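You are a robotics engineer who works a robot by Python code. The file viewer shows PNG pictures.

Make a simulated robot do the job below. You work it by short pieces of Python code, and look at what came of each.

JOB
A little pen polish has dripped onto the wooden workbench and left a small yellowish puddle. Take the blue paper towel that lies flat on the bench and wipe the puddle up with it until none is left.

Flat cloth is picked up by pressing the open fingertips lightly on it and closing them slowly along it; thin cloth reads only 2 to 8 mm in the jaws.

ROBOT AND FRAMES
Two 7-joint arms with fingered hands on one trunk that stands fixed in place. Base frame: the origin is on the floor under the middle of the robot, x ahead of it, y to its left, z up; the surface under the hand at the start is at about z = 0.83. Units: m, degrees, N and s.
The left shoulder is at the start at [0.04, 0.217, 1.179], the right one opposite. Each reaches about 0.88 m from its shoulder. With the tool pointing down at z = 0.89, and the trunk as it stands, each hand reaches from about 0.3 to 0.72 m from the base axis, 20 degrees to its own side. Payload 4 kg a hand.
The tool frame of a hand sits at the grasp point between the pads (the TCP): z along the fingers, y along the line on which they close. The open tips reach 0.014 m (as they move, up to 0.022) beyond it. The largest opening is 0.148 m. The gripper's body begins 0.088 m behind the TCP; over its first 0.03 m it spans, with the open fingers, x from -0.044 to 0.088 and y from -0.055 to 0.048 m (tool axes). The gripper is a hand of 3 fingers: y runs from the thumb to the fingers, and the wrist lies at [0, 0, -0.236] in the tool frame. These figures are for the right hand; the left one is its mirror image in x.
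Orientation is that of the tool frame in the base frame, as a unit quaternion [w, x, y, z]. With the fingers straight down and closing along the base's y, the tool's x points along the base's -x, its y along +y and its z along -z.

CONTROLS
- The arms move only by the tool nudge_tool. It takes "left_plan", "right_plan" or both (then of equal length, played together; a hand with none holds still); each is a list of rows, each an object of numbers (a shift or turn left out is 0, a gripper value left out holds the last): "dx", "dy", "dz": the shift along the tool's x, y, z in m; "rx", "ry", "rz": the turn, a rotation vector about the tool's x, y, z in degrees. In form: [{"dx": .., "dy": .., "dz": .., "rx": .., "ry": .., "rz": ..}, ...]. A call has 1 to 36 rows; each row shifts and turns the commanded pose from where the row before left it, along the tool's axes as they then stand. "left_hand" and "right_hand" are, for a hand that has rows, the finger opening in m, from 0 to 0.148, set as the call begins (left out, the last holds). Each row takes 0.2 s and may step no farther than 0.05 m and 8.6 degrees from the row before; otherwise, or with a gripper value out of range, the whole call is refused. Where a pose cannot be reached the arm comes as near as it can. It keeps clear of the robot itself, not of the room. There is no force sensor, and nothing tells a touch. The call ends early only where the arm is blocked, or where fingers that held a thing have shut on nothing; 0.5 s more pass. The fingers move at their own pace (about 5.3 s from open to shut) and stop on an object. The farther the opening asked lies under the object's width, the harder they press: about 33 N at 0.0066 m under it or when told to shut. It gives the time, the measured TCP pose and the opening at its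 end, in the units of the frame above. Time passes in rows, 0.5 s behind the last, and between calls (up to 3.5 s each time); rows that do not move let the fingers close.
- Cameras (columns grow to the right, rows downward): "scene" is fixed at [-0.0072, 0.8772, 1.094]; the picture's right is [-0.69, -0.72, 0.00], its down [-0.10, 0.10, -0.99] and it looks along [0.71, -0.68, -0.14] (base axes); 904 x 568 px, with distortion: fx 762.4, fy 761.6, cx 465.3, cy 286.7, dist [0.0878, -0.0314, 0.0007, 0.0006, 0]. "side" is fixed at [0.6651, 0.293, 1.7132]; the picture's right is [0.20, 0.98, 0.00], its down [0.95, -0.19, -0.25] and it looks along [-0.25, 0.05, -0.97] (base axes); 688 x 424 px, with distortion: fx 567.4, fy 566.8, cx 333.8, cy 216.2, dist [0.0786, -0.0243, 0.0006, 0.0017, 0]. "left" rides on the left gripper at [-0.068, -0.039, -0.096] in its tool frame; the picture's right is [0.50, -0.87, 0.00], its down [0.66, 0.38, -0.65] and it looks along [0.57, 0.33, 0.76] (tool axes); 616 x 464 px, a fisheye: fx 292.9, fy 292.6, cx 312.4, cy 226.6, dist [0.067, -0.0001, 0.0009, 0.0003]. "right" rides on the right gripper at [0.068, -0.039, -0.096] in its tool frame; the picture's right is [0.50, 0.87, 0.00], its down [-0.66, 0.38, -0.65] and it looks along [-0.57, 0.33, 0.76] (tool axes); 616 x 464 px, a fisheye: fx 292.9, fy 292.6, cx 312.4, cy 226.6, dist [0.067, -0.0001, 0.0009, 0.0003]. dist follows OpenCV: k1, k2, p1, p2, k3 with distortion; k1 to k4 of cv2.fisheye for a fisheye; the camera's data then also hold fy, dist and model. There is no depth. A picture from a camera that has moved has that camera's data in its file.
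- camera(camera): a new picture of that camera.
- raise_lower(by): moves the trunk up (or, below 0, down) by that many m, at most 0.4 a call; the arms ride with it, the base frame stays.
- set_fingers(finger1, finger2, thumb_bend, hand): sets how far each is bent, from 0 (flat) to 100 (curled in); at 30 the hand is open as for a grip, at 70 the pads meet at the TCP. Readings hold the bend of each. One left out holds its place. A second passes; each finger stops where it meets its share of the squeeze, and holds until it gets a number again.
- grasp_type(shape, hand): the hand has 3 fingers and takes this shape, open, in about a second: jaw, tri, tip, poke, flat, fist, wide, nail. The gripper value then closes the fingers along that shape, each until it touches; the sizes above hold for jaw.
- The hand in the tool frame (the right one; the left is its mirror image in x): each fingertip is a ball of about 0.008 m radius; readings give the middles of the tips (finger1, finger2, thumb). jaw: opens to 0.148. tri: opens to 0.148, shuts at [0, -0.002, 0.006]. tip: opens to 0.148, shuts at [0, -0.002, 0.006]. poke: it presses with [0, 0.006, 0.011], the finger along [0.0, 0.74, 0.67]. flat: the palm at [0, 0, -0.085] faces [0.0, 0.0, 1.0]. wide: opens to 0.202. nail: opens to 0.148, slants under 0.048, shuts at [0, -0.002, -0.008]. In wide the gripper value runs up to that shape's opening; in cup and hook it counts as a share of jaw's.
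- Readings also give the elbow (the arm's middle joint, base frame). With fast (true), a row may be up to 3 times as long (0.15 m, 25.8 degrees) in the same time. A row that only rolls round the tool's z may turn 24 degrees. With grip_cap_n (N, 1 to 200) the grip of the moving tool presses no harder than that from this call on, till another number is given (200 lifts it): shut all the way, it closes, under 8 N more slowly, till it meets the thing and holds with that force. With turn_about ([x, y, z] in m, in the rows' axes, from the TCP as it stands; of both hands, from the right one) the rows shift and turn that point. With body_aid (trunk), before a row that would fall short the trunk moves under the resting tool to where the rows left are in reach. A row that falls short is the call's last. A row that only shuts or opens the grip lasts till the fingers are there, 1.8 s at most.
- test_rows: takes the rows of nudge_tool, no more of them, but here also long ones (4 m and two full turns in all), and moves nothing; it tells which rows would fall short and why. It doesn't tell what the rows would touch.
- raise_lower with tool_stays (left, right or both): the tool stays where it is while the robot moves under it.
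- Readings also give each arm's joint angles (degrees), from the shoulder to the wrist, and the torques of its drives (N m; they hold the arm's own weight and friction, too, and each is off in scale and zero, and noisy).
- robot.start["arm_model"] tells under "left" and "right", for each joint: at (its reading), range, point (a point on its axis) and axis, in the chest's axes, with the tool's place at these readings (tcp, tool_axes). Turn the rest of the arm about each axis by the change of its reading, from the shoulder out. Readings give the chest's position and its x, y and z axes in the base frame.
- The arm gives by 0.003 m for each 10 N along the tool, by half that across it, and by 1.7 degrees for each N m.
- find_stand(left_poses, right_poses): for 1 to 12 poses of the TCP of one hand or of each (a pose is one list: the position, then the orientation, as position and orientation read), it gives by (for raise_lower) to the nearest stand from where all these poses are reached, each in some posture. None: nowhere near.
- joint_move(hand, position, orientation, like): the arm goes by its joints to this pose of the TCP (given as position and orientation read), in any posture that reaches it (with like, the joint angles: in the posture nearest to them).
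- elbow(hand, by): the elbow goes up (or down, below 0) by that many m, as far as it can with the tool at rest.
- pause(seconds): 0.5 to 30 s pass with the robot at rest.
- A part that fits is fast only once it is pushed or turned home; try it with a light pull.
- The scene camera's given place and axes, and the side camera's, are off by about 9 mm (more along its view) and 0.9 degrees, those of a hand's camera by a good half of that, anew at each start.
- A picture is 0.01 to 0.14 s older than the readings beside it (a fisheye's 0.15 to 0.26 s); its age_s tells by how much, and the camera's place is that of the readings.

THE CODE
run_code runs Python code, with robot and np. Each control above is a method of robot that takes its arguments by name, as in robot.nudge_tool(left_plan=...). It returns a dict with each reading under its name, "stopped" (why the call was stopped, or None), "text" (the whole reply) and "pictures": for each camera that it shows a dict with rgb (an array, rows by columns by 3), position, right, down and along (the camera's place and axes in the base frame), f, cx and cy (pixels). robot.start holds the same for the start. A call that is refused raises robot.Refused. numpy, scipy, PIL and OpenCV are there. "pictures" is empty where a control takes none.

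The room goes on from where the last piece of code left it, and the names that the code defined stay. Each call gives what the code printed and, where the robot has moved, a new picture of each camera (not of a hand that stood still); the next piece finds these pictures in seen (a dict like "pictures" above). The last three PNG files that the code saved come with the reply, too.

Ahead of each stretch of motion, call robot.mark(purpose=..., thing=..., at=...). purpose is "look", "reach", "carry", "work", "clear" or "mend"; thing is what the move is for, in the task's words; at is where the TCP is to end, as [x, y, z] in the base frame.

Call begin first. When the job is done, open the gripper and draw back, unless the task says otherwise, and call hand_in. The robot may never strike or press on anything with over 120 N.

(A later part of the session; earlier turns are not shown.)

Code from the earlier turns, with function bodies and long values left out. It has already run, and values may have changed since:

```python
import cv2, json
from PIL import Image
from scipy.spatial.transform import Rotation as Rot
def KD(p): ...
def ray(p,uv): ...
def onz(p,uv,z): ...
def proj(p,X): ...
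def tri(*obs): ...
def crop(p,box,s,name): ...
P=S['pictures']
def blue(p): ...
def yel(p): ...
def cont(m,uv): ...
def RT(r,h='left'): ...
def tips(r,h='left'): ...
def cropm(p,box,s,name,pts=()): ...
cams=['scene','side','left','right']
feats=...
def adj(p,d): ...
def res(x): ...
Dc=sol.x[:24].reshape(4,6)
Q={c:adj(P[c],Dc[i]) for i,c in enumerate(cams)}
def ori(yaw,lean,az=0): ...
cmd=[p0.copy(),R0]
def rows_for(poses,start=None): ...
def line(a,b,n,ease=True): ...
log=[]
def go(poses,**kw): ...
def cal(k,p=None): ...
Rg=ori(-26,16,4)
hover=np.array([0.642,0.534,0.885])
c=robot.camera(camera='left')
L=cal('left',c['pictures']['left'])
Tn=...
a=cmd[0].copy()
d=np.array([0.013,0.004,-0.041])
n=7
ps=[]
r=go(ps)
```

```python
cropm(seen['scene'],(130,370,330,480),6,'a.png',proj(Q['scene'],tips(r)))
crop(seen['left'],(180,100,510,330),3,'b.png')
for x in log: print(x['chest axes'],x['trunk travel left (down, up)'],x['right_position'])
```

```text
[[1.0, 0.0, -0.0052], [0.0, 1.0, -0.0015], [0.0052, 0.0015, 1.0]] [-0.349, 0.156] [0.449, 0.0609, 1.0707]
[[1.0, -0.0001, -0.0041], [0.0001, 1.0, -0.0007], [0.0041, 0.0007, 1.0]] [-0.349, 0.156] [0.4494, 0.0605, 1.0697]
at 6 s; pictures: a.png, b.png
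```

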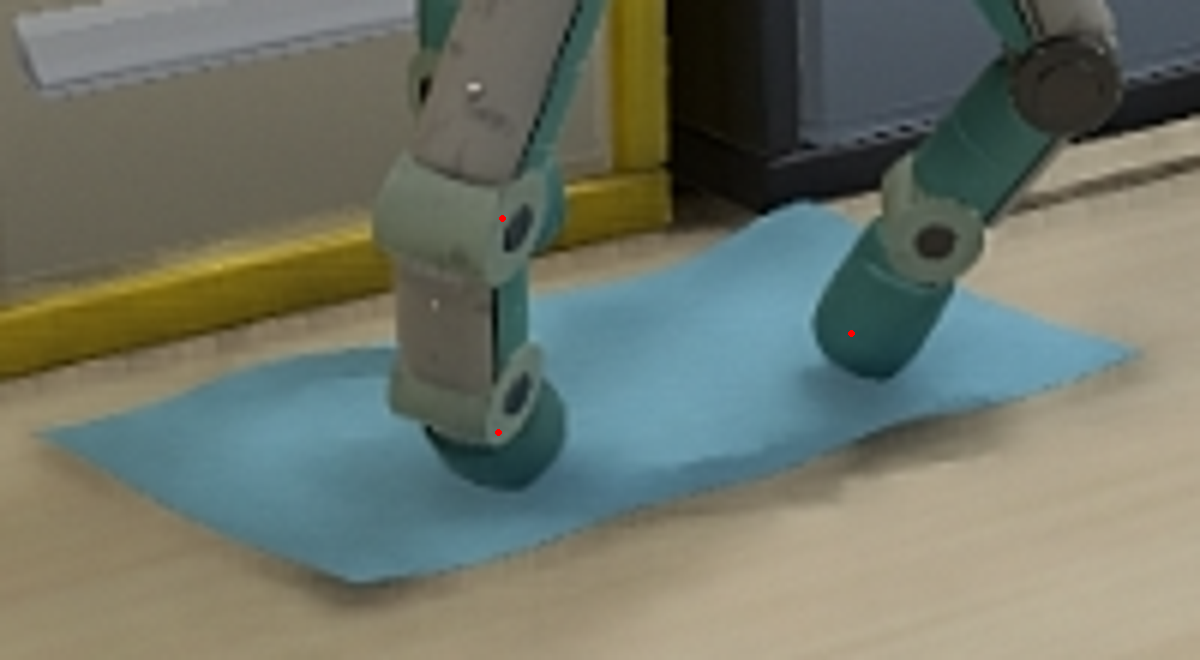

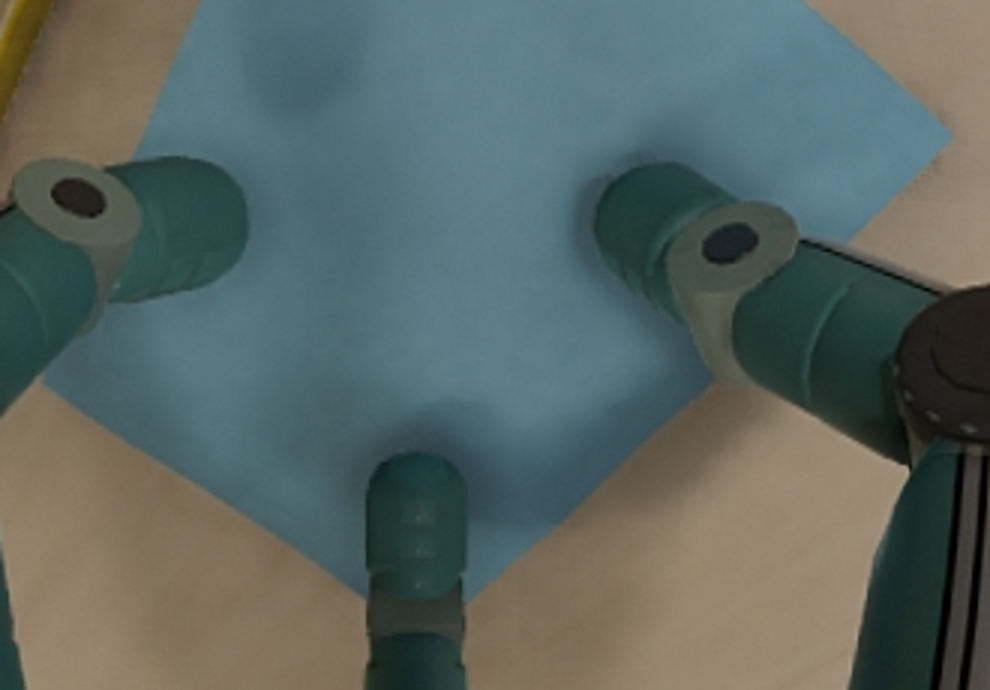

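```python
u=Rg.apply([-0.866,0.5,0]); a=cmd[0].copy()
Rg2=Rot.from_euler('x',-0.5,degrees=True)*Rg
ps=[(a-u*0.0133*min(1,i/9.5)+[0,0,-0.0005],Rg2) for i in range(1,14)]
robot.mark(purpose='reach',thing='blue paper towel',at=list(map(float,ps[-1][0]+[0,0,0.005])))
r=go(ps,left_hand=0.0)
```

```text
stopped None t 9.3 pos [0.6416 0.5351 0.8462] err [-0.0006 -0.002   0.0064] rot err [ 0.2268 -0.2799  0.049 ]
left_opening 0.0
left_bend [70.0, 69.0, 70.0]
left_fingertips [[-0.0063, 0.0023, 0.0076], [0.0085, 0.0068, 0.0061], [0.0006, -0.005, 0.0063]]
left_joint angles [68.9, 15.7, 58.9, 40.0, 111.5, 100.9, 165.2]
left_joint torques [24.06, 2.11, -1.48, 3.27, -0.02, 0.02, -0.05]
chest position [0.0052, 0.0014, 1.176]
tips [[0.6501 0.5345 0.8408]
 [0.6388 0.545  0.8392]
 [0.6408 0.531  0.8393]]
at 9 s; pictures: scene, left, side
```

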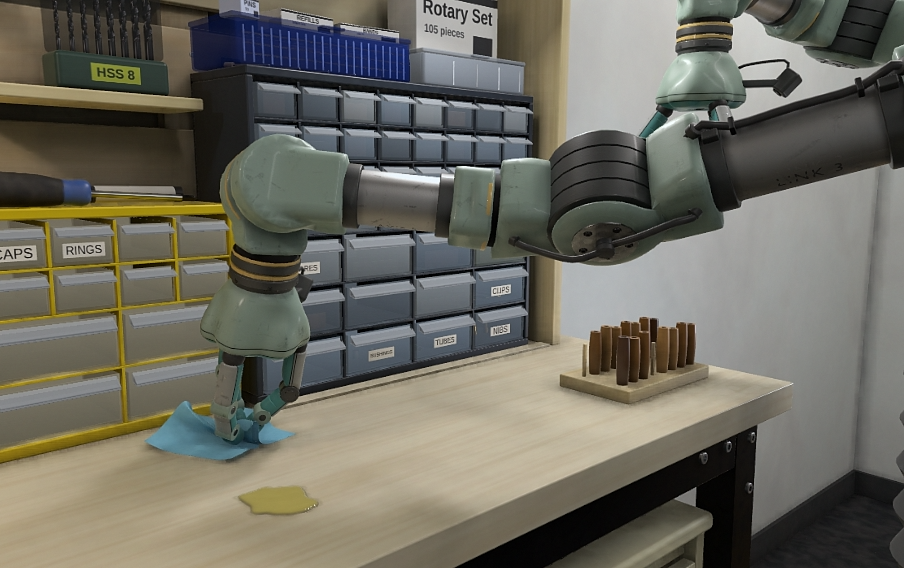

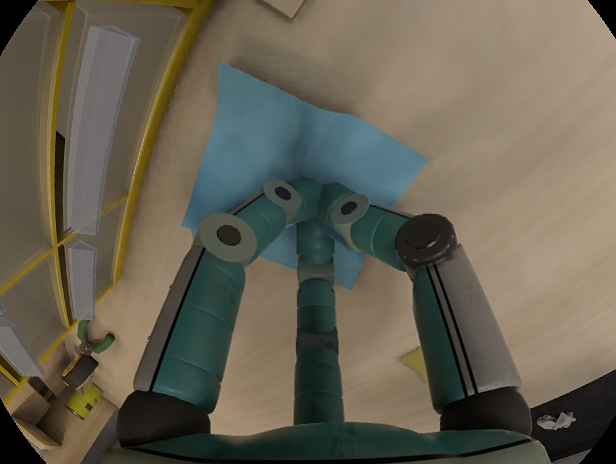

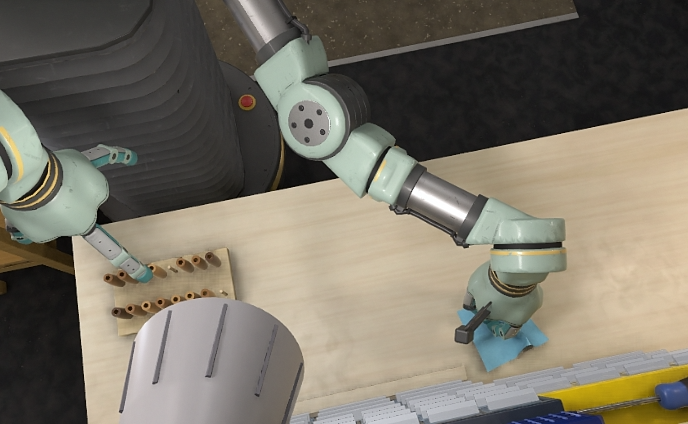

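```python
crop(seen['scene'],(130,370,330,480),6,'a.png')
crop(seen['left'],(170,50,450,300),4,'b.png')
crop(seen['side'],(440,280,580,390),7,'c.png')
```

```text
at 9 s; pictures: a.png, b.png, c.png
```

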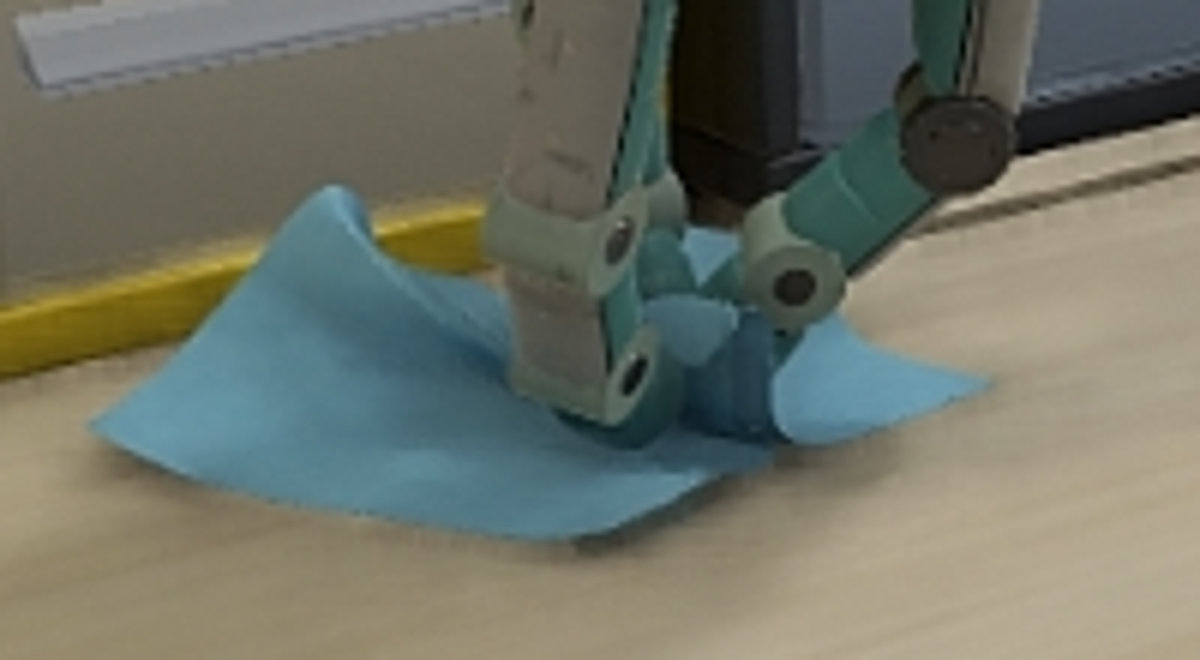

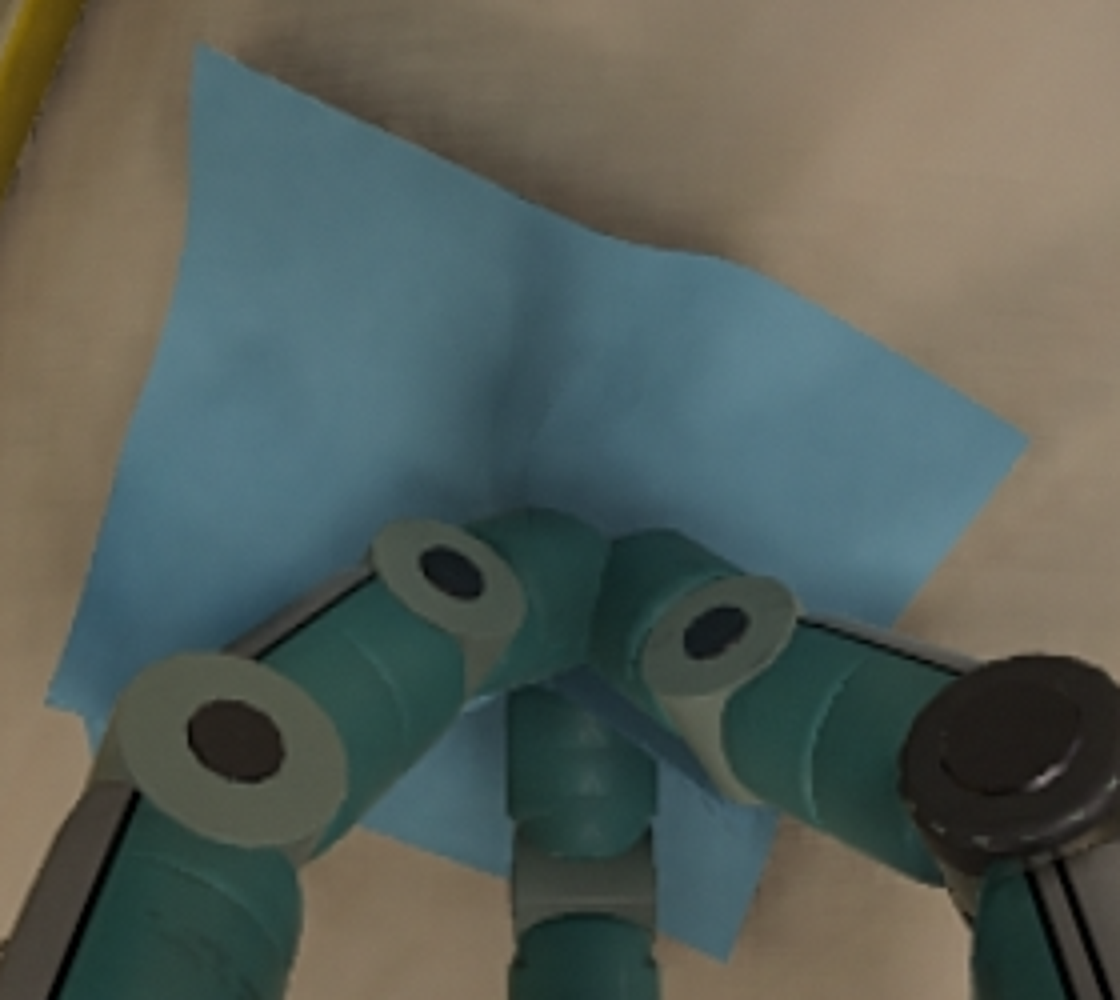

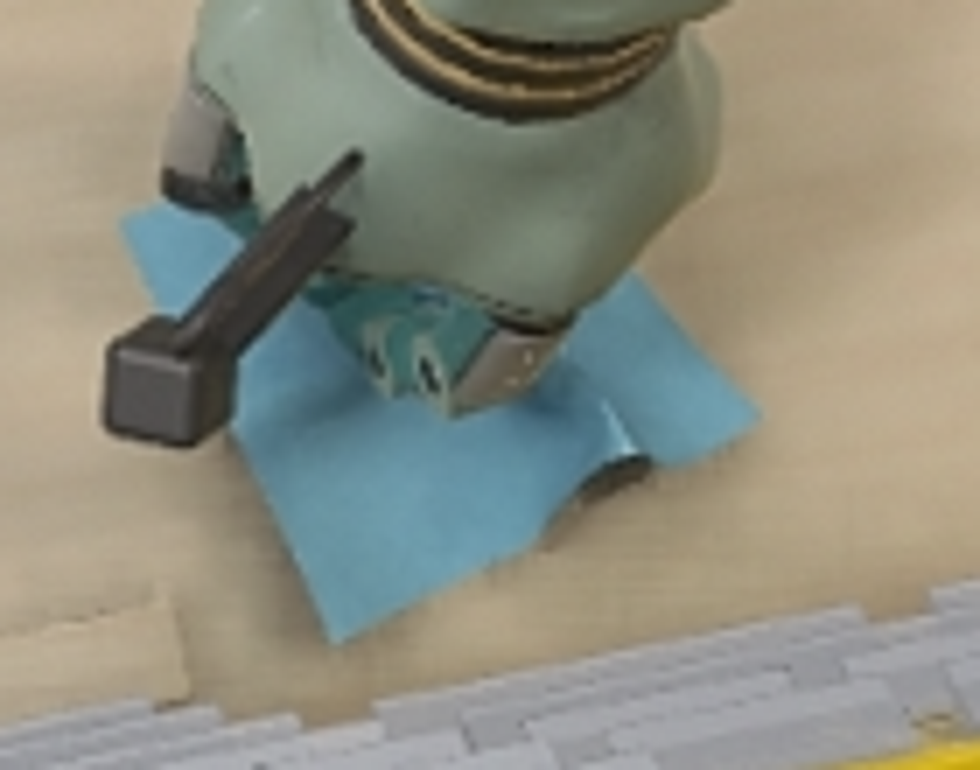

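```python
Rw=Rot.from_euler('x',-0.5,degrees=True)*ori(-26,10,4)
a=cmd[0].copy(); zc=a[2]; b=np.array([0.495,0.581,zc+0.04]); n=12; ps=[]
w=(cmd[1].inv()*Rw).as_rotvec()
sm=lambda s:(lambda t:t*t*(3-2*t))(float(np.clip(s,0,1)))
for i in range(1,n+1):
    s=i/n; sx=sm((s-0.15)/0.85); sz=sm(s/0.45)
    ps.append((a+(b-a)*[sx,sx,sz],cmd[1]*Rot.from_rotvec(w*sx)))
t=robot.test_rows(left_plan=rows_for(ps+[([0.495,0.581,zc+.02],Rw),([0.495,0.581,zc],Rw),([0.535,0.6,zc],Rw),([0.52,0.625,zc],Rw)]))['text'];print(t)
if 'every row' in t:
    robot.mark(purpose='carry',thing='blue paper towel',at=[0.495,0.58,0.884])
    r=go(ps)
```

```text
every row is in reach
left fingertips at the last pose, as now bent (base frame): [[0.527, 0.623, 0.836], [0.516, 0.634, 0.836], [0.518, 0.619, 0.836]]
stopped None t 13.1 pos [0.4944 0.5795 0.8824] err [-0.0006 -0.0015  0.0026] rot err [ 0.1092 -0.3445  0.2088]
left_opening 0.0
left_bend [69.0, 68.0, 70.0]
left_fingertips [[-0.0075, 0.0026, 0.0081], [0.0079, 0.0072, 0.0073], [0.0015, -0.005, 0.0069]]
left_joint angles [62.4, 13.4, 62.6, 76.1, 84.0, 139.8, 118.9]
left_joint torques [25.09, 5.1, -5.36, 4.25, 0.32, -0.13, 0.02]
chest position [0.005, 0.0018, 1.1777]
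tips [[0.5036 0.5786 0.8758]
 [0.4918 0.5895 0.8746]
 [0.4922 0.5757 0.875 ]]
at 13 s; pictures: scene, left, side
```

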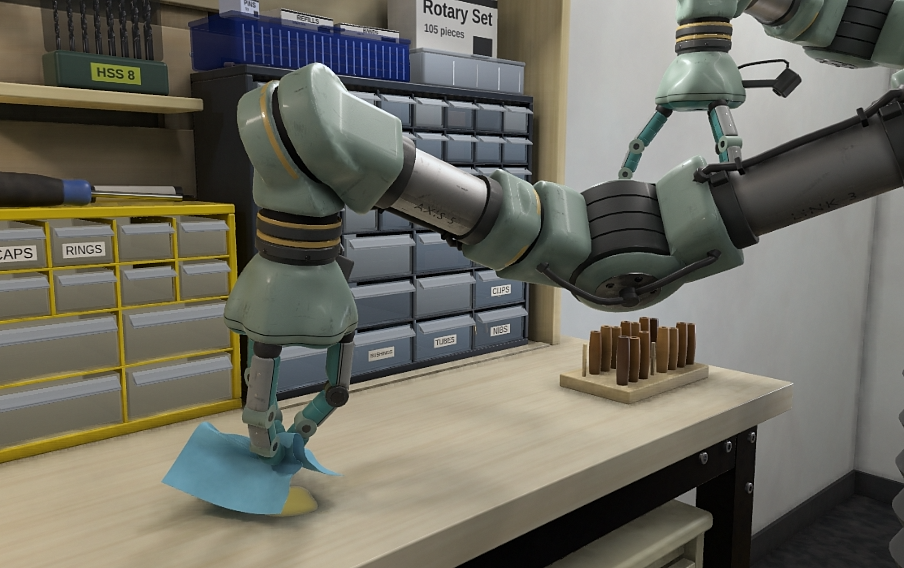

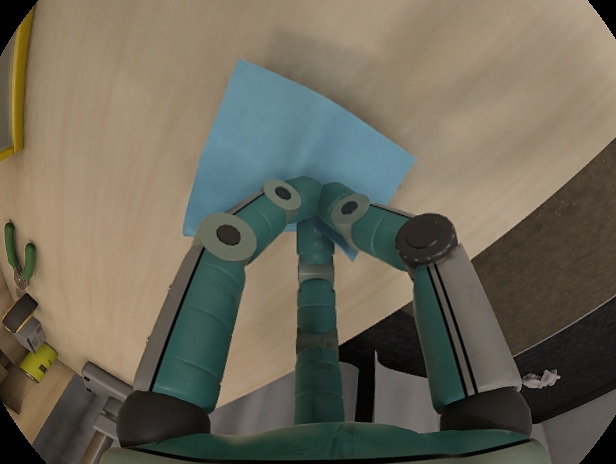

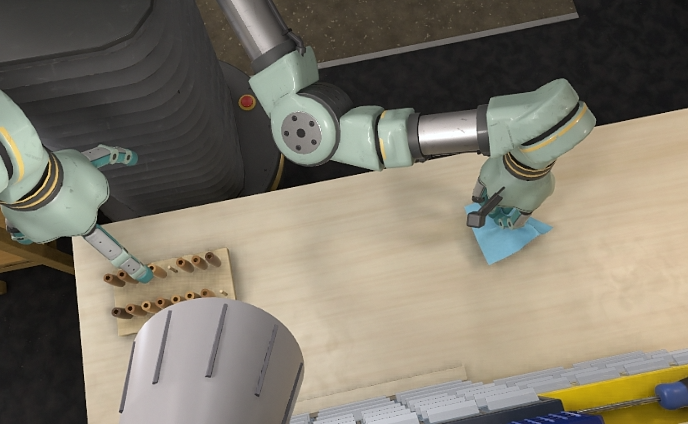

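```python
zw=0.8415; C=np.array([0.498,0.581,zw])
ps=line(cmd,(C,Rw),6)
th=0.0; TH=2.0*2*np.pi+2*np.pi*0.75; off=-TH-np.radians(15)
while th<TH-1e-6:
    rad=min(0.027,0.027*th/(1.75*2*np.pi))
    th=min(TH,th+min(np.radians(45),0.0135/max(rad,1e-4)))
    rad=min(0.027,0.027*th/(1.75*2*np.pi))
    ps.append((C+[1.1*rad*np.cos(th+off),0.95*rad*np.sin(th+off),0],Rw))
print(len(ps)); t=robot.test_rows(left_plan=rows_for(ps[:36]))['text'];print(t)
if len(ps)<=36 and 'every row' in t:
    robot.mark(purpose='work',thing='puddle of pen polish',at=list(map(float,ps[-1][0]+[0,0,0.005])))
    r=go(ps)
```

```text
34
every row is in reach
left fingertips at the last pose, as now bent (base frame): [[0.535, 0.572, 0.837], [0.523, 0.583, 0.836], [0.525, 0.569, 0.837]]
stopped None t 20.3 pos [0.5254 0.5721 0.8467] err [-0.0013 -0.0023  0.0052] rot err [ 0.0076 -0.3164  0.0879]
left_opening 0.0
left_bend [70.0, 69.0, 70.0]
left_fingertips [[-0.0065, 0.002, 0.0086], [0.0084, 0.0068, 0.006], [0.0001, -0.0053, 0.0064]]
left_joint angles [58.7, 14.9, 58.1, 66.8, 98.4, 130.6, 134.9]
left_joint torques [23.86, 5.37, -2.61, 4.27, 0.26, -0.49, 0.03]
chest position [0.0042, 0.0006, 1.1783]
tips [[0.5335 0.5711 0.8394]
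 [0.522  0.5819 0.84  ]
 [0.5242 0.5674 0.84  ]]
at 20 s; pictures: scene, left, side
```

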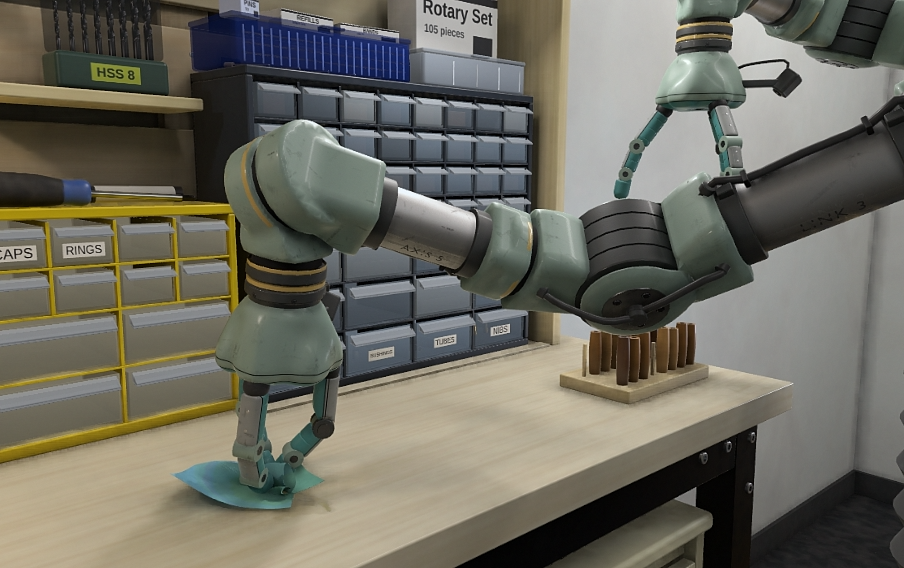

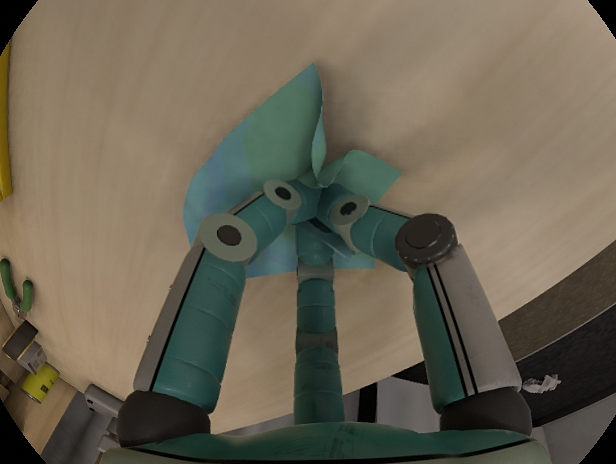

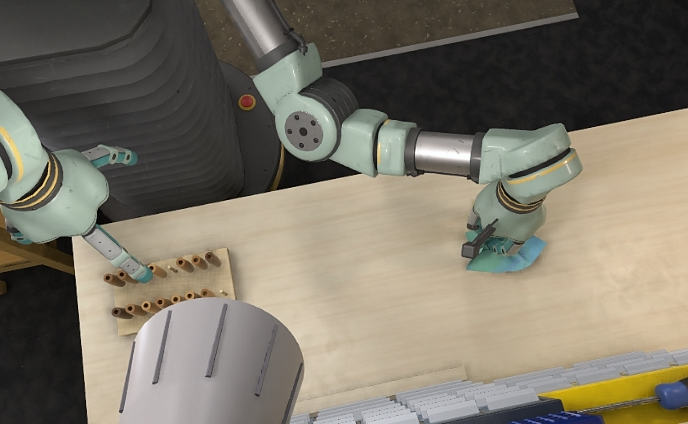

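```python
crop(seen['scene'],(160,430,380,550),6,'a.png')
crop(seen['left'],(160,30,500,330),3,'b.png')
def top(p,x0=0.40,x1=0.66,y0=0.45,y1=0.71,s=0.0005,z=0.831):
    xs=np.arange(x1,x0,-s);ys=np.arange(y1,y0,-s);X,Y=np.meshgrid(xs,ys,indexing='ij')
    uv=proj(p,np.stack([X,Y,np.full_like(X,z)],-1)).reshape(*X.shape,2).astype(np.float32)
    return cv2.remap(p['rgb'],uv[...,0],uv[...,1],cv2.INTER_CUBIC)
def yl(im):
    f=cv2.GaussianBlur(im.astype(np.float32),(0,0),0.8)+1; return np.log((f[...,0]+f[...,1])/2/f[...,2])
def dimg(k,box,s,name,now=None):
    d=yl((now or seen[k])['rgb'])-yl(P[k]['rgb']); d=d[box[1]:box[3],box[0]:box[2]]; d-=np.median(d)
    Image.fromarray(np.clip(128+d*900,0,255).astype(np.uint8)).resize((d.shape[1]*s,d.shape[0]*s),Image.BICUBIC).save(name)
dimg('scene',(160,430,380,550),6,'c.png')
```

```text
at 20 s; pictures: a.png, b.png, c.png
```

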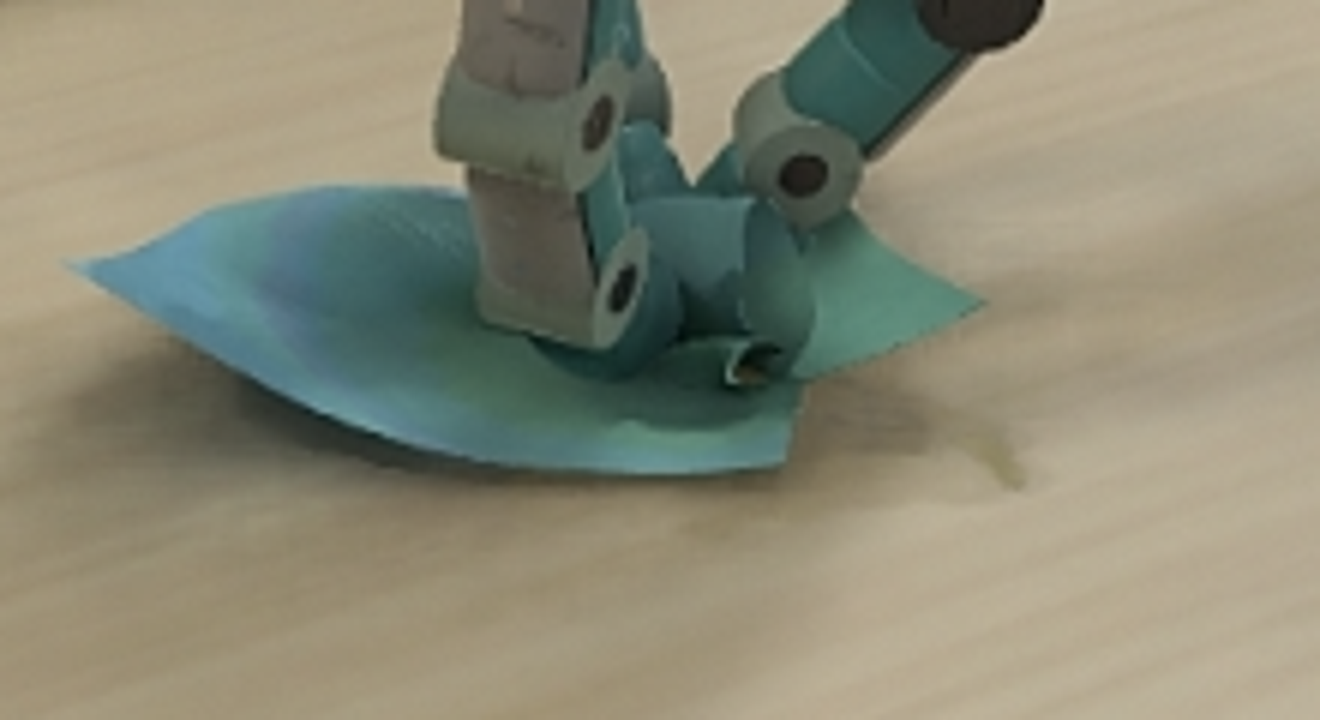

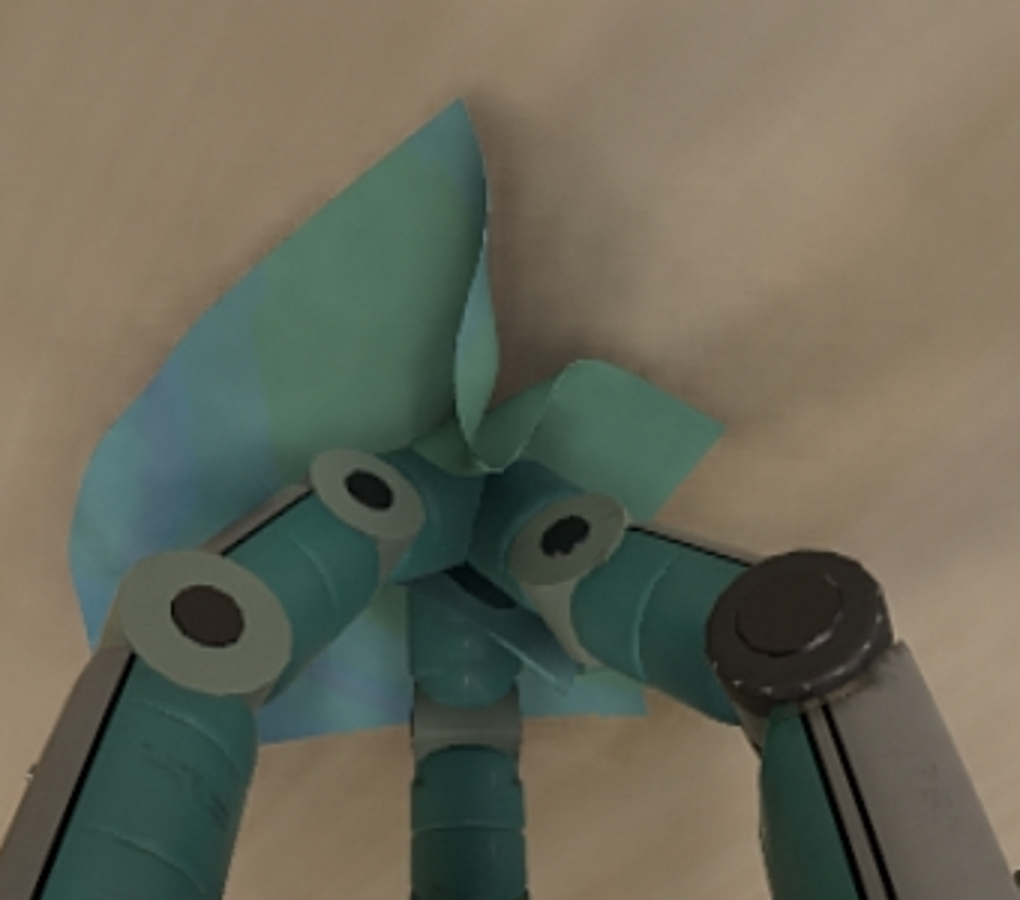

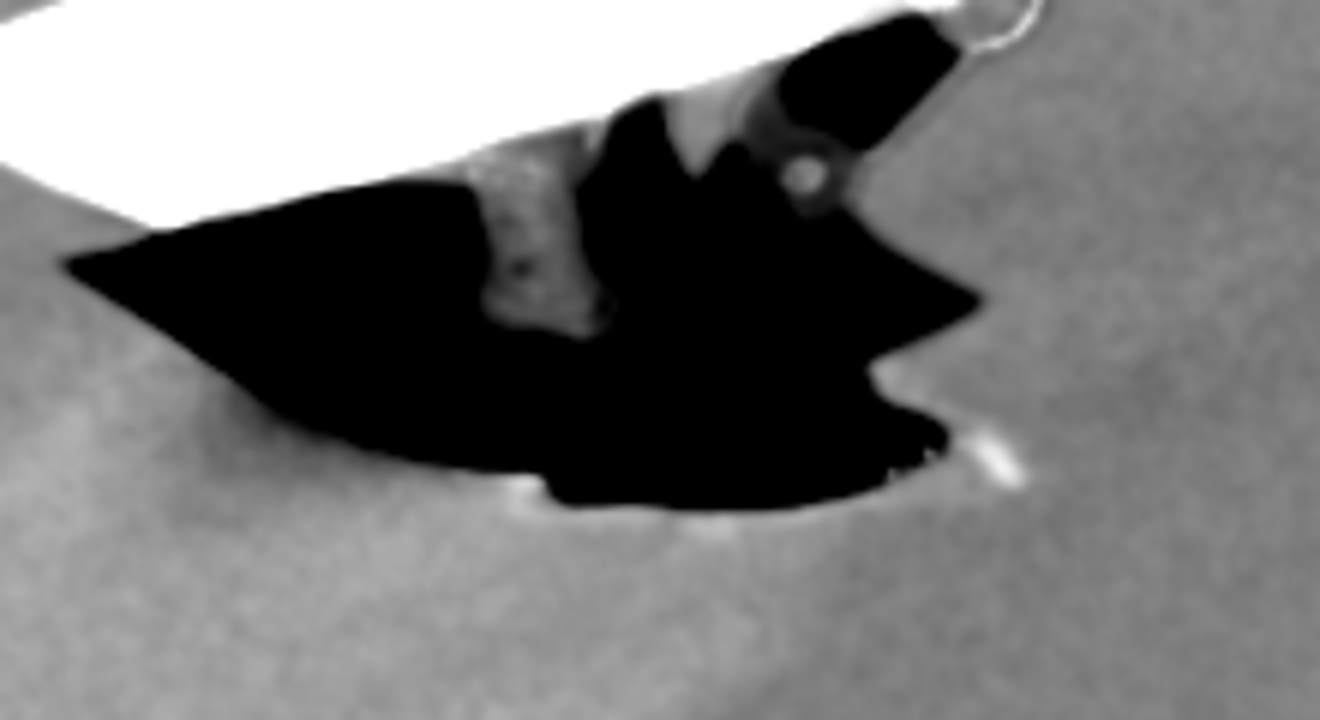

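```python
print(onz(Q['scene'],[(321,502),(329.5,511),(248,512),(278,517)],0.831))
def avg(k,n=6):
    ps=[robot.camera(camera=k)['pictures'][k] for _ in range(n)]
    p=dict(ps[0]); p['rgb']=np.mean([q['rgb'] for q in ps],0).astype(np.float32); return cal(k,p)
def maps(name,**kw):
    rowsA=[];rowsB=[]
    for k in('scene','left','side'):
        im=top(avg(k),**kw); y=yl(im); y-=np.median(y[y>0.1])
        rowsA.append(np.clip(im,0,255)); rowsB.append(np.repeat(np.clip(110+y*1000,0,255)[...,None],3,2))
    Image.fromarray(np.vstack([np.hstack(rowsA),np.hstack(rowsB)]).astype(np.uint8)).save(name)
maps('a.png',x0=0.39,x1=0.62,y0=0.46,y1=0.69)
```

```text
[[0.4749 0.5572 0.831 ]
 [0.457  0.5613 0.831 ]
 [0.4985 0.6063 0.831 ]
 [0.4753 0.5945 0.831 ]]
code14:9: RuntimeWarning: invalid value encountered in log
  f=cv2.GaussianBlur(im.astype(np.float32),(0,0),0.8)+1; return np.log((f[...,0]+f[...,1])/2/f[...,2])
code15:11: RuntimeWarning: invalid value encountered in cast
  Image.fromarray(np.vstack([np.hstack(rowsA),np.hstack(rowsB)]).astype(np.uint8)).save(name)
at 20 s; pictures: a.png
```

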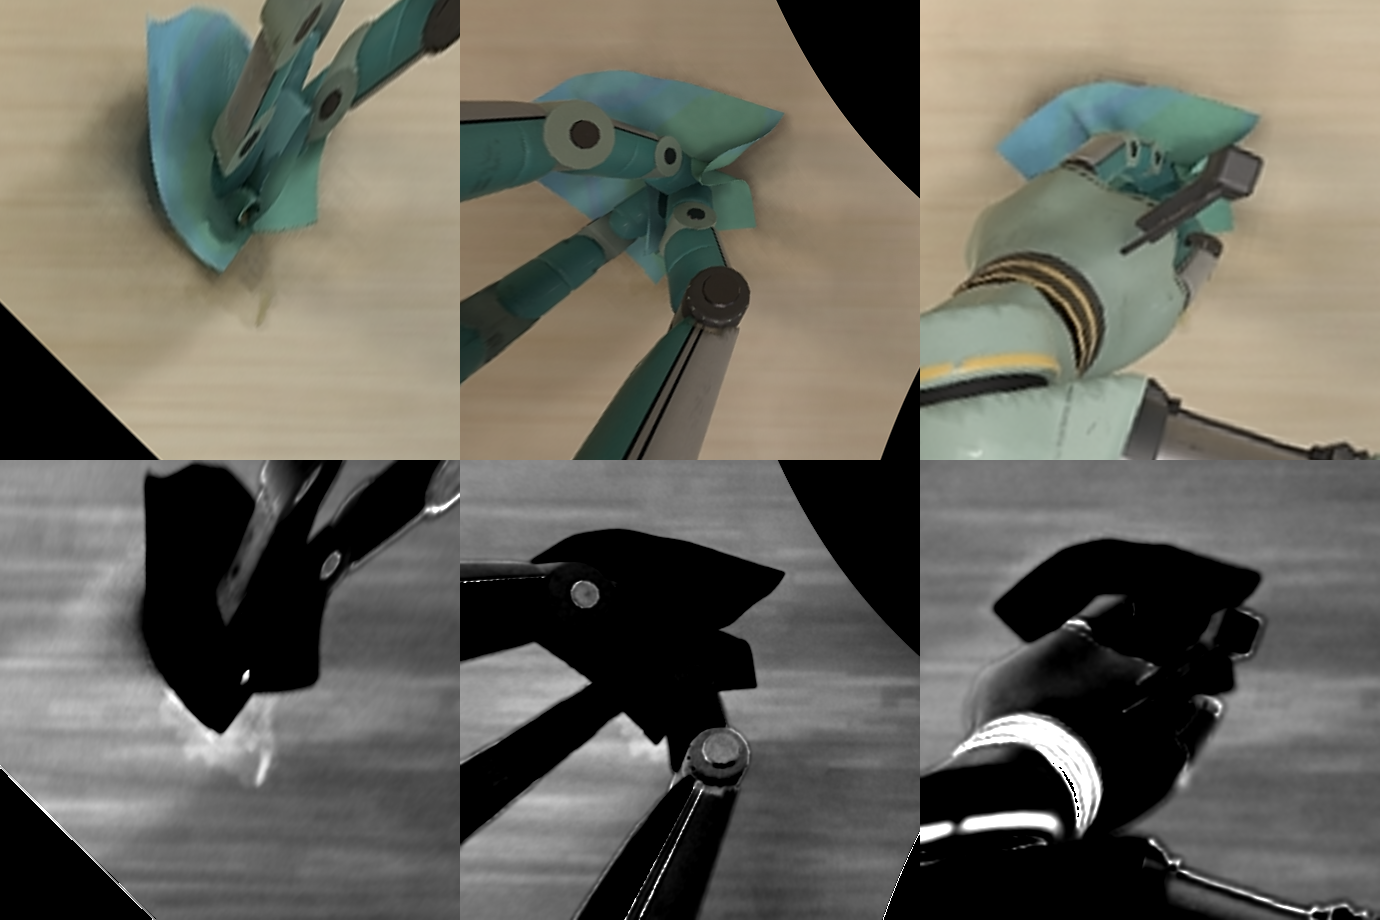

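```python
from scipy.ndimage import gaussian_filter1d
def resample(W,n,smooth=4):
    W=np.array(W,float); s=np.r_[0,np.cumsum(np.linalg.norm(np.diff(W,axis=0),axis=1))]
    ss=np.linspace(0,s[-1],int(s[-1]/0.001)); D=np.stack([np.interp(ss,s,W[:,i]) for i in range(W.shape[1])],1)
    D=gaussian_filter1d(D,smooth,axis=0,mode='nearest'); D[-1]=W[-1]
    return D[np.linspace(0,len(D)-1,n+1).astype(int)[1:]]
W=[cmd[0][:2],(0.527,0.617),(0.511,0.617),(0.511,0.543),(0.496,0.543),(0.496,0.619),(0.481,0.619),(0.481,0.541),(0.467,0.541),(0.467,0.610),(0.454,0.610),(0.454,0.530)]
ps=[(np.r_[w,zw],Rw) for w in resample(W,36)]
t=robot.test_rows(left_plan=rows_for(ps))['text'];print(t)
if 'every row' in t:
    robot.mark(purpose='work',thing='puddle of pen polish',at=[0.454,0.53,0.846])
    r=go(ps)
    def yl(im):
        f=cv2.GaussianBlur(np.clip(im,0,255).astype(np.float32),(0,0),0.8)+1; return np.log((f[...,0]+f[...,1])/2/f[...,2])
    maps('a.png',x0=0.39,x1=0.62,y0=0.46,y1=0.69)
```

```text
every row is in reach
left fingertips at the last pose, as now bent (base frame): [[0.461, 0.528, 0.837], [0.451, 0.539, 0.837], [0.453, 0.525, 0.837]]
stopped None t 27.9 pos [0.453  0.5293 0.8453] err [-0.001  -0.0007  0.0038] rot err [ 0.5541 -0.447   0.2474]
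left_opening 0.0
left_bend [70.0, 69.0, 70.0]
left_fingertips [[-0.0065, 0.002, 0.0086], [0.0084, 0.0068, 0.006], [0.0001, -0.0053, 0.0064]]
left_joint angles [58.3, 3.1, 69.3, 93.4, 80.0, 139.8, 109.8]
left_joint torques [22.93, 1.53, -3.92, 3.02, -0.09, 0.21, 0.0]
chest position [0.0045, 0.0008, 1.1781]
tips [[0.4612 0.5284 0.838 ]
 [0.4495 0.5392 0.8387]
 [0.4518 0.5247 0.8385]]
at 28 s; pictures: scene, left, side, a.png
```

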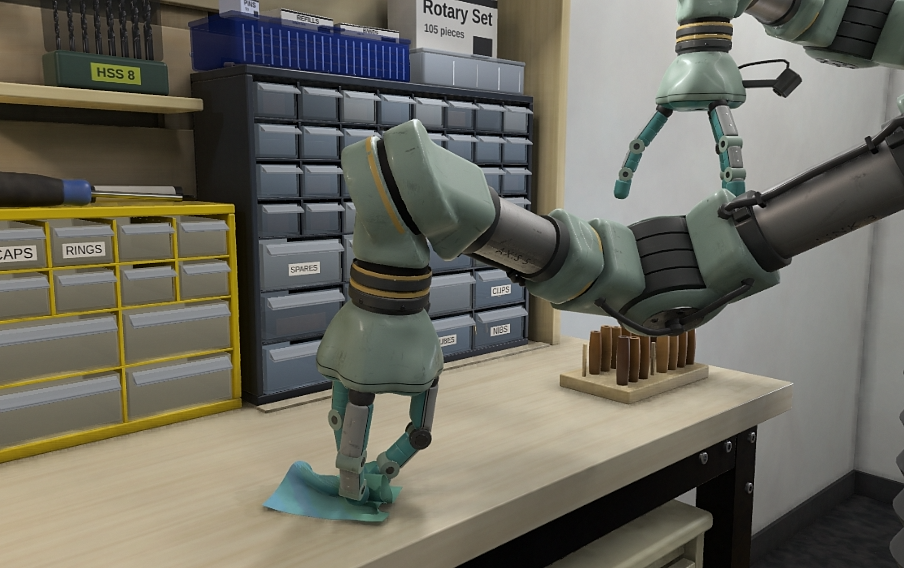

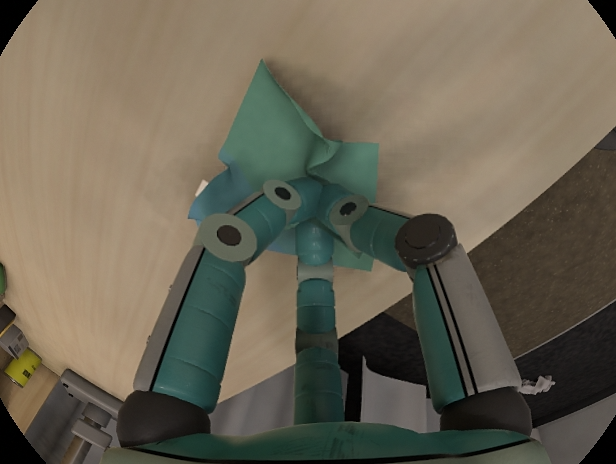

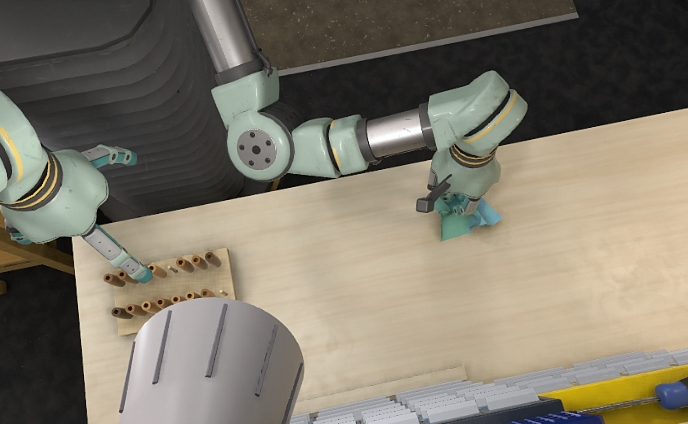

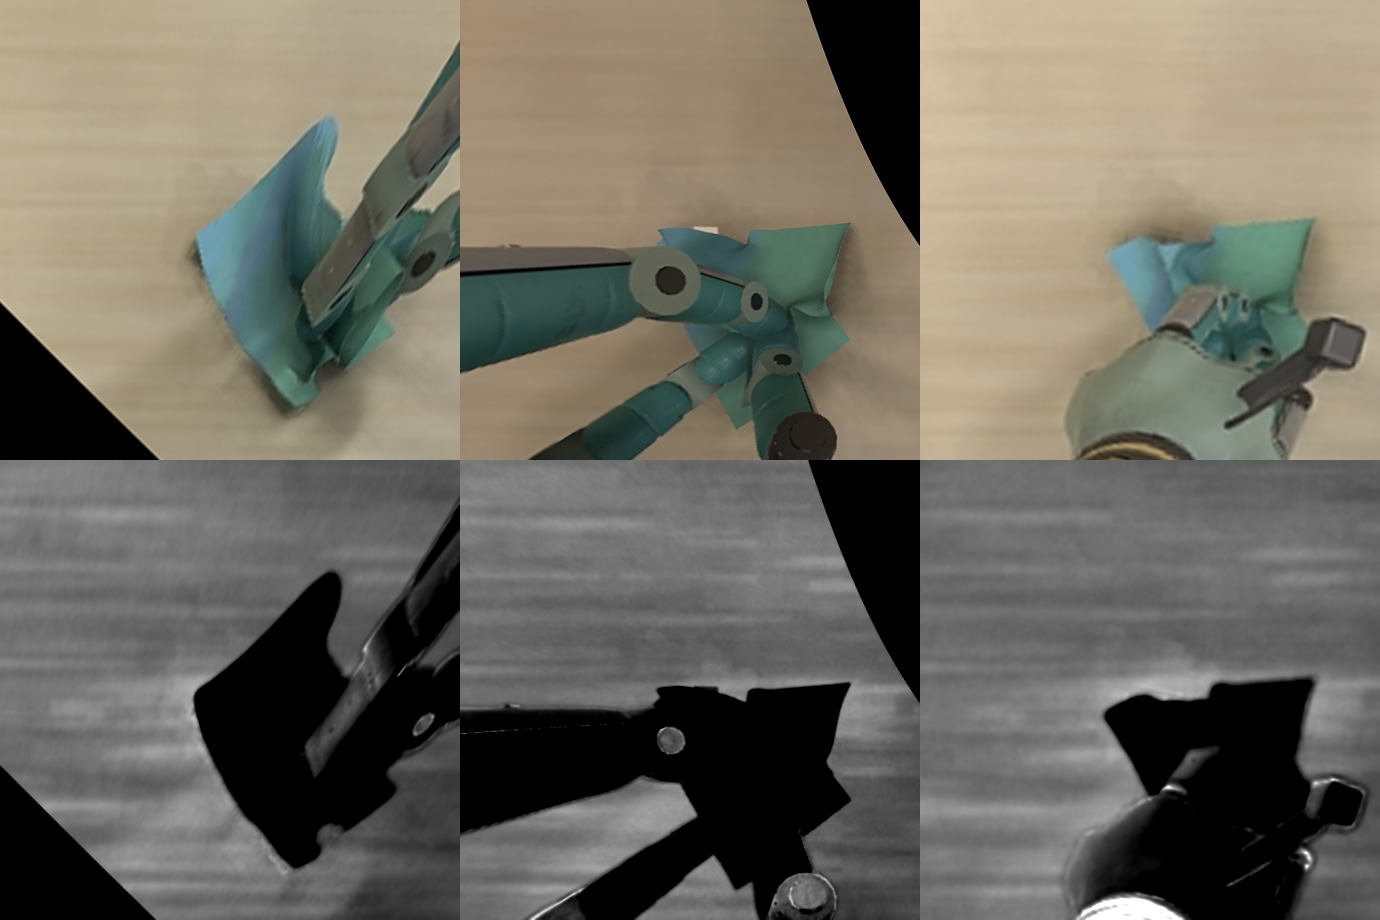

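```python
def stretch(k,box,s,name,g=4):
    p=avg(k,10); im=p['rgb'][box[1]:box[3],box[0]:box[2]]; m=np.median(im.reshape(-1,3),0)
    im=np.clip((im-m)*g+150,0,255).astype(np.uint8)
    Image.fromarray(im).resize((im.shape[1]*s,im.shape[0]*s),Image.BICUBIC).save(name)
stretch('left',(120,100,300,300),5,'a.png')
stretch('scene',(200,450,400,550),6,'b.png')
stretch('side',(440,180,550,280),8,'c.png')
```

```text
at 28 s; pictures: a.png, b.png, c.png
```

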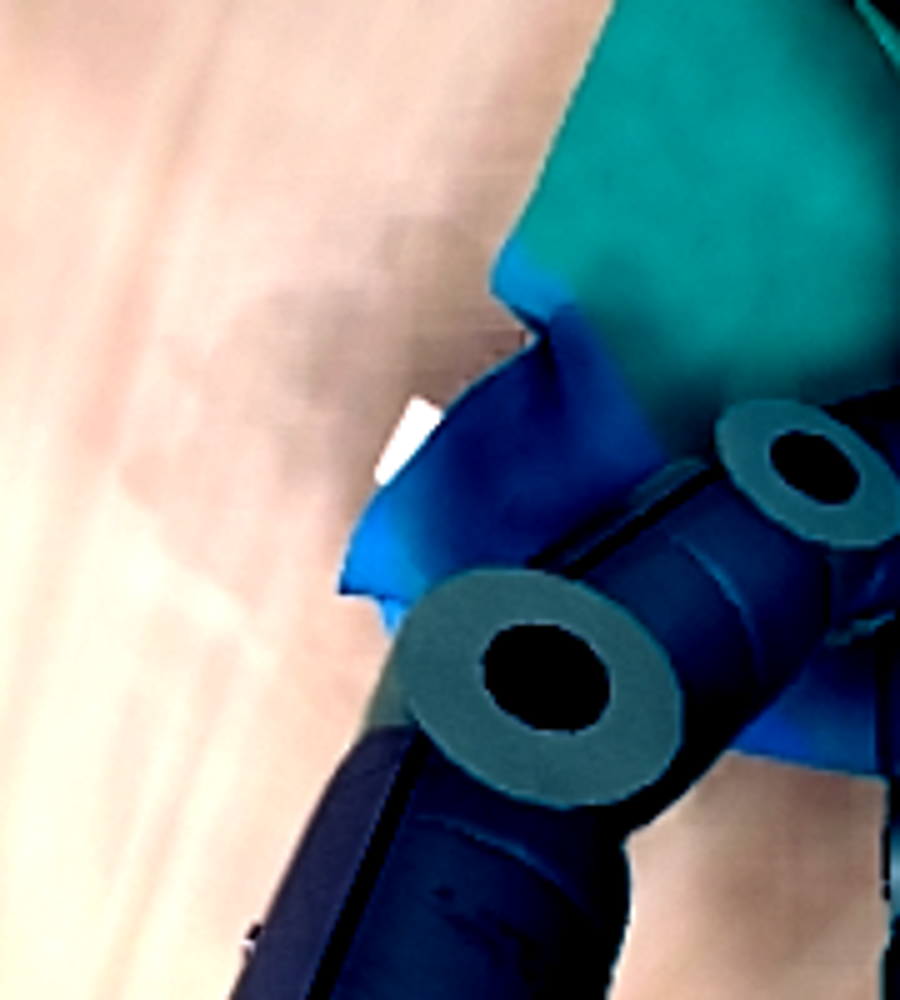

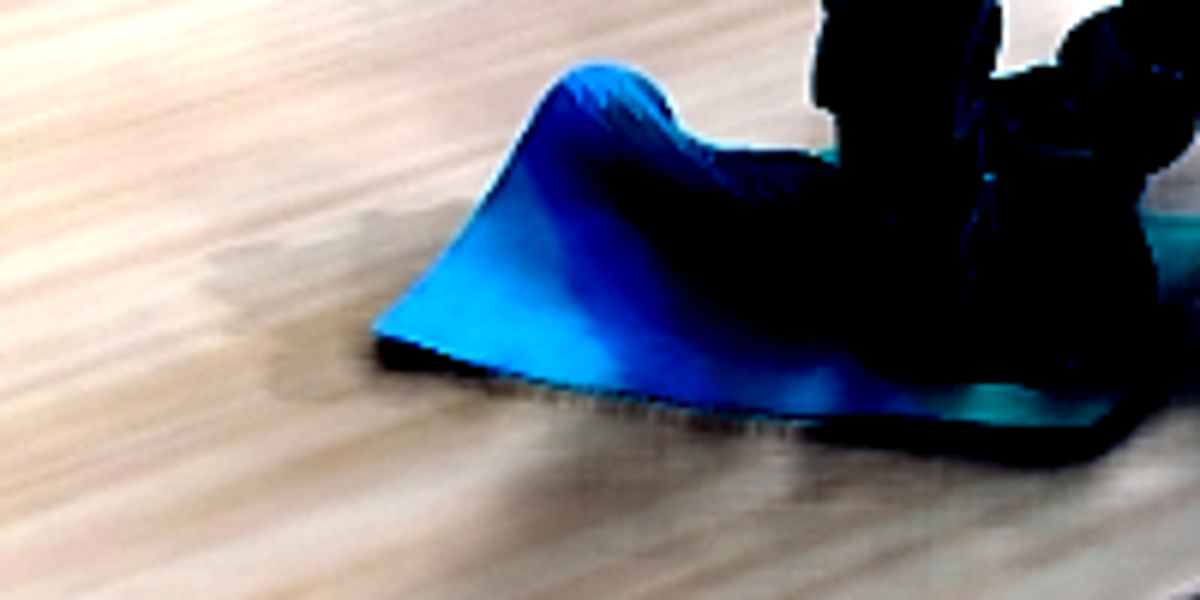

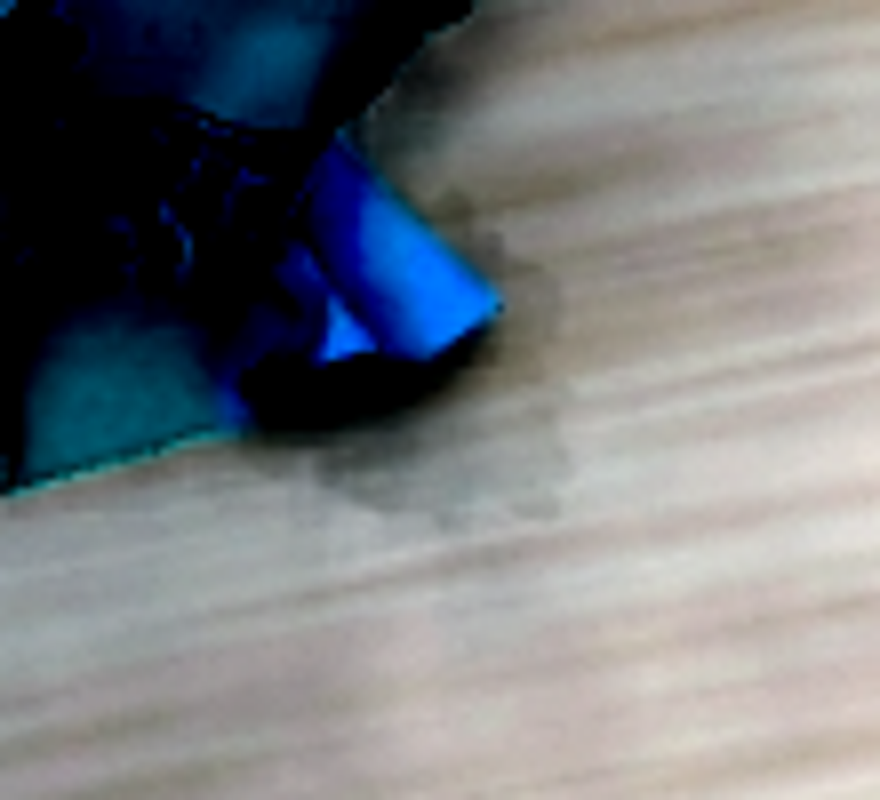

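```python
before={k:avg(k,10) for k in('scene','side')}
W=[cmd[0][:2],(0.462,0.56),(0.466,0.601),(0.540,0.601),(0.540,0.582),(0.457,0.582),(0.457,0.563),(0.552,0.563)]
ps=[(np.r_[w,zw-0.0007],Rw) for w in resample(W,30)]
e=ps[-1][0]; Rh=Rot.from_euler('x',-0.5,degrees=True)*ori(-26,15,4); w=(Rw.inv()*Rh).as_rotvec()
for i in range(1,7):
    s=i/6; ps.append((e+[0.063*(1-(1-s)**1.4),-0.018*sm(s),0.04*sm(s)],Rw*Rot.from_rotvec(w*sm(s))))
t=robot.test_rows(left_plan=rows_for(ps))['text'];print(t)
if 'every row' in t:
    robot.mark(purpose='work',thing='puddle of pen polish',at=list(map(float,ps[-1][0]+[0,0,0.003])))
    r=go(ps)
    maps('a.png',x0=0.39,x1=0.62,y0=0.46,y1=0.69)
    stretch('scene',(200,450,420,560),6,'b.png')
```

```text
every row is in reach
left fingertips at the last pose, as now bent (base frame): [[0.623, 0.543, 0.877], [0.612, 0.554, 0.877], [0.614, 0.539, 0.877]]
stopped None t 35.5 pos [0.6154 0.5447 0.8831] err [ 0.0004 -0.0003  0.0023] rot err [-0.0238 -0.0182  0.1843]
left_opening 0.0
left_bend [70.0, 68.0, 70.0]
left_fingertips [[-0.0072, 0.0026, 0.0078], [0.0078, 0.0065, 0.0071], [-0.0004, -0.0049, 0.007]]
left_joint angles [69.2, 13.9, 58.1, 51.6, 103.8, 114.8, 153.2]
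left_joint torques [30.25, 2.92, -4.0, 5.01, 0.26, -0.02, -0.01]
chest position [0.0063, 0.0021, 1.1791]
tips [[0.6248 0.544  0.8775]
 [0.6132 0.554  0.8752]
 [0.6155 0.5402 0.8758]]
at 37 s; pictures: scene, left, side, a.png, b.png
```

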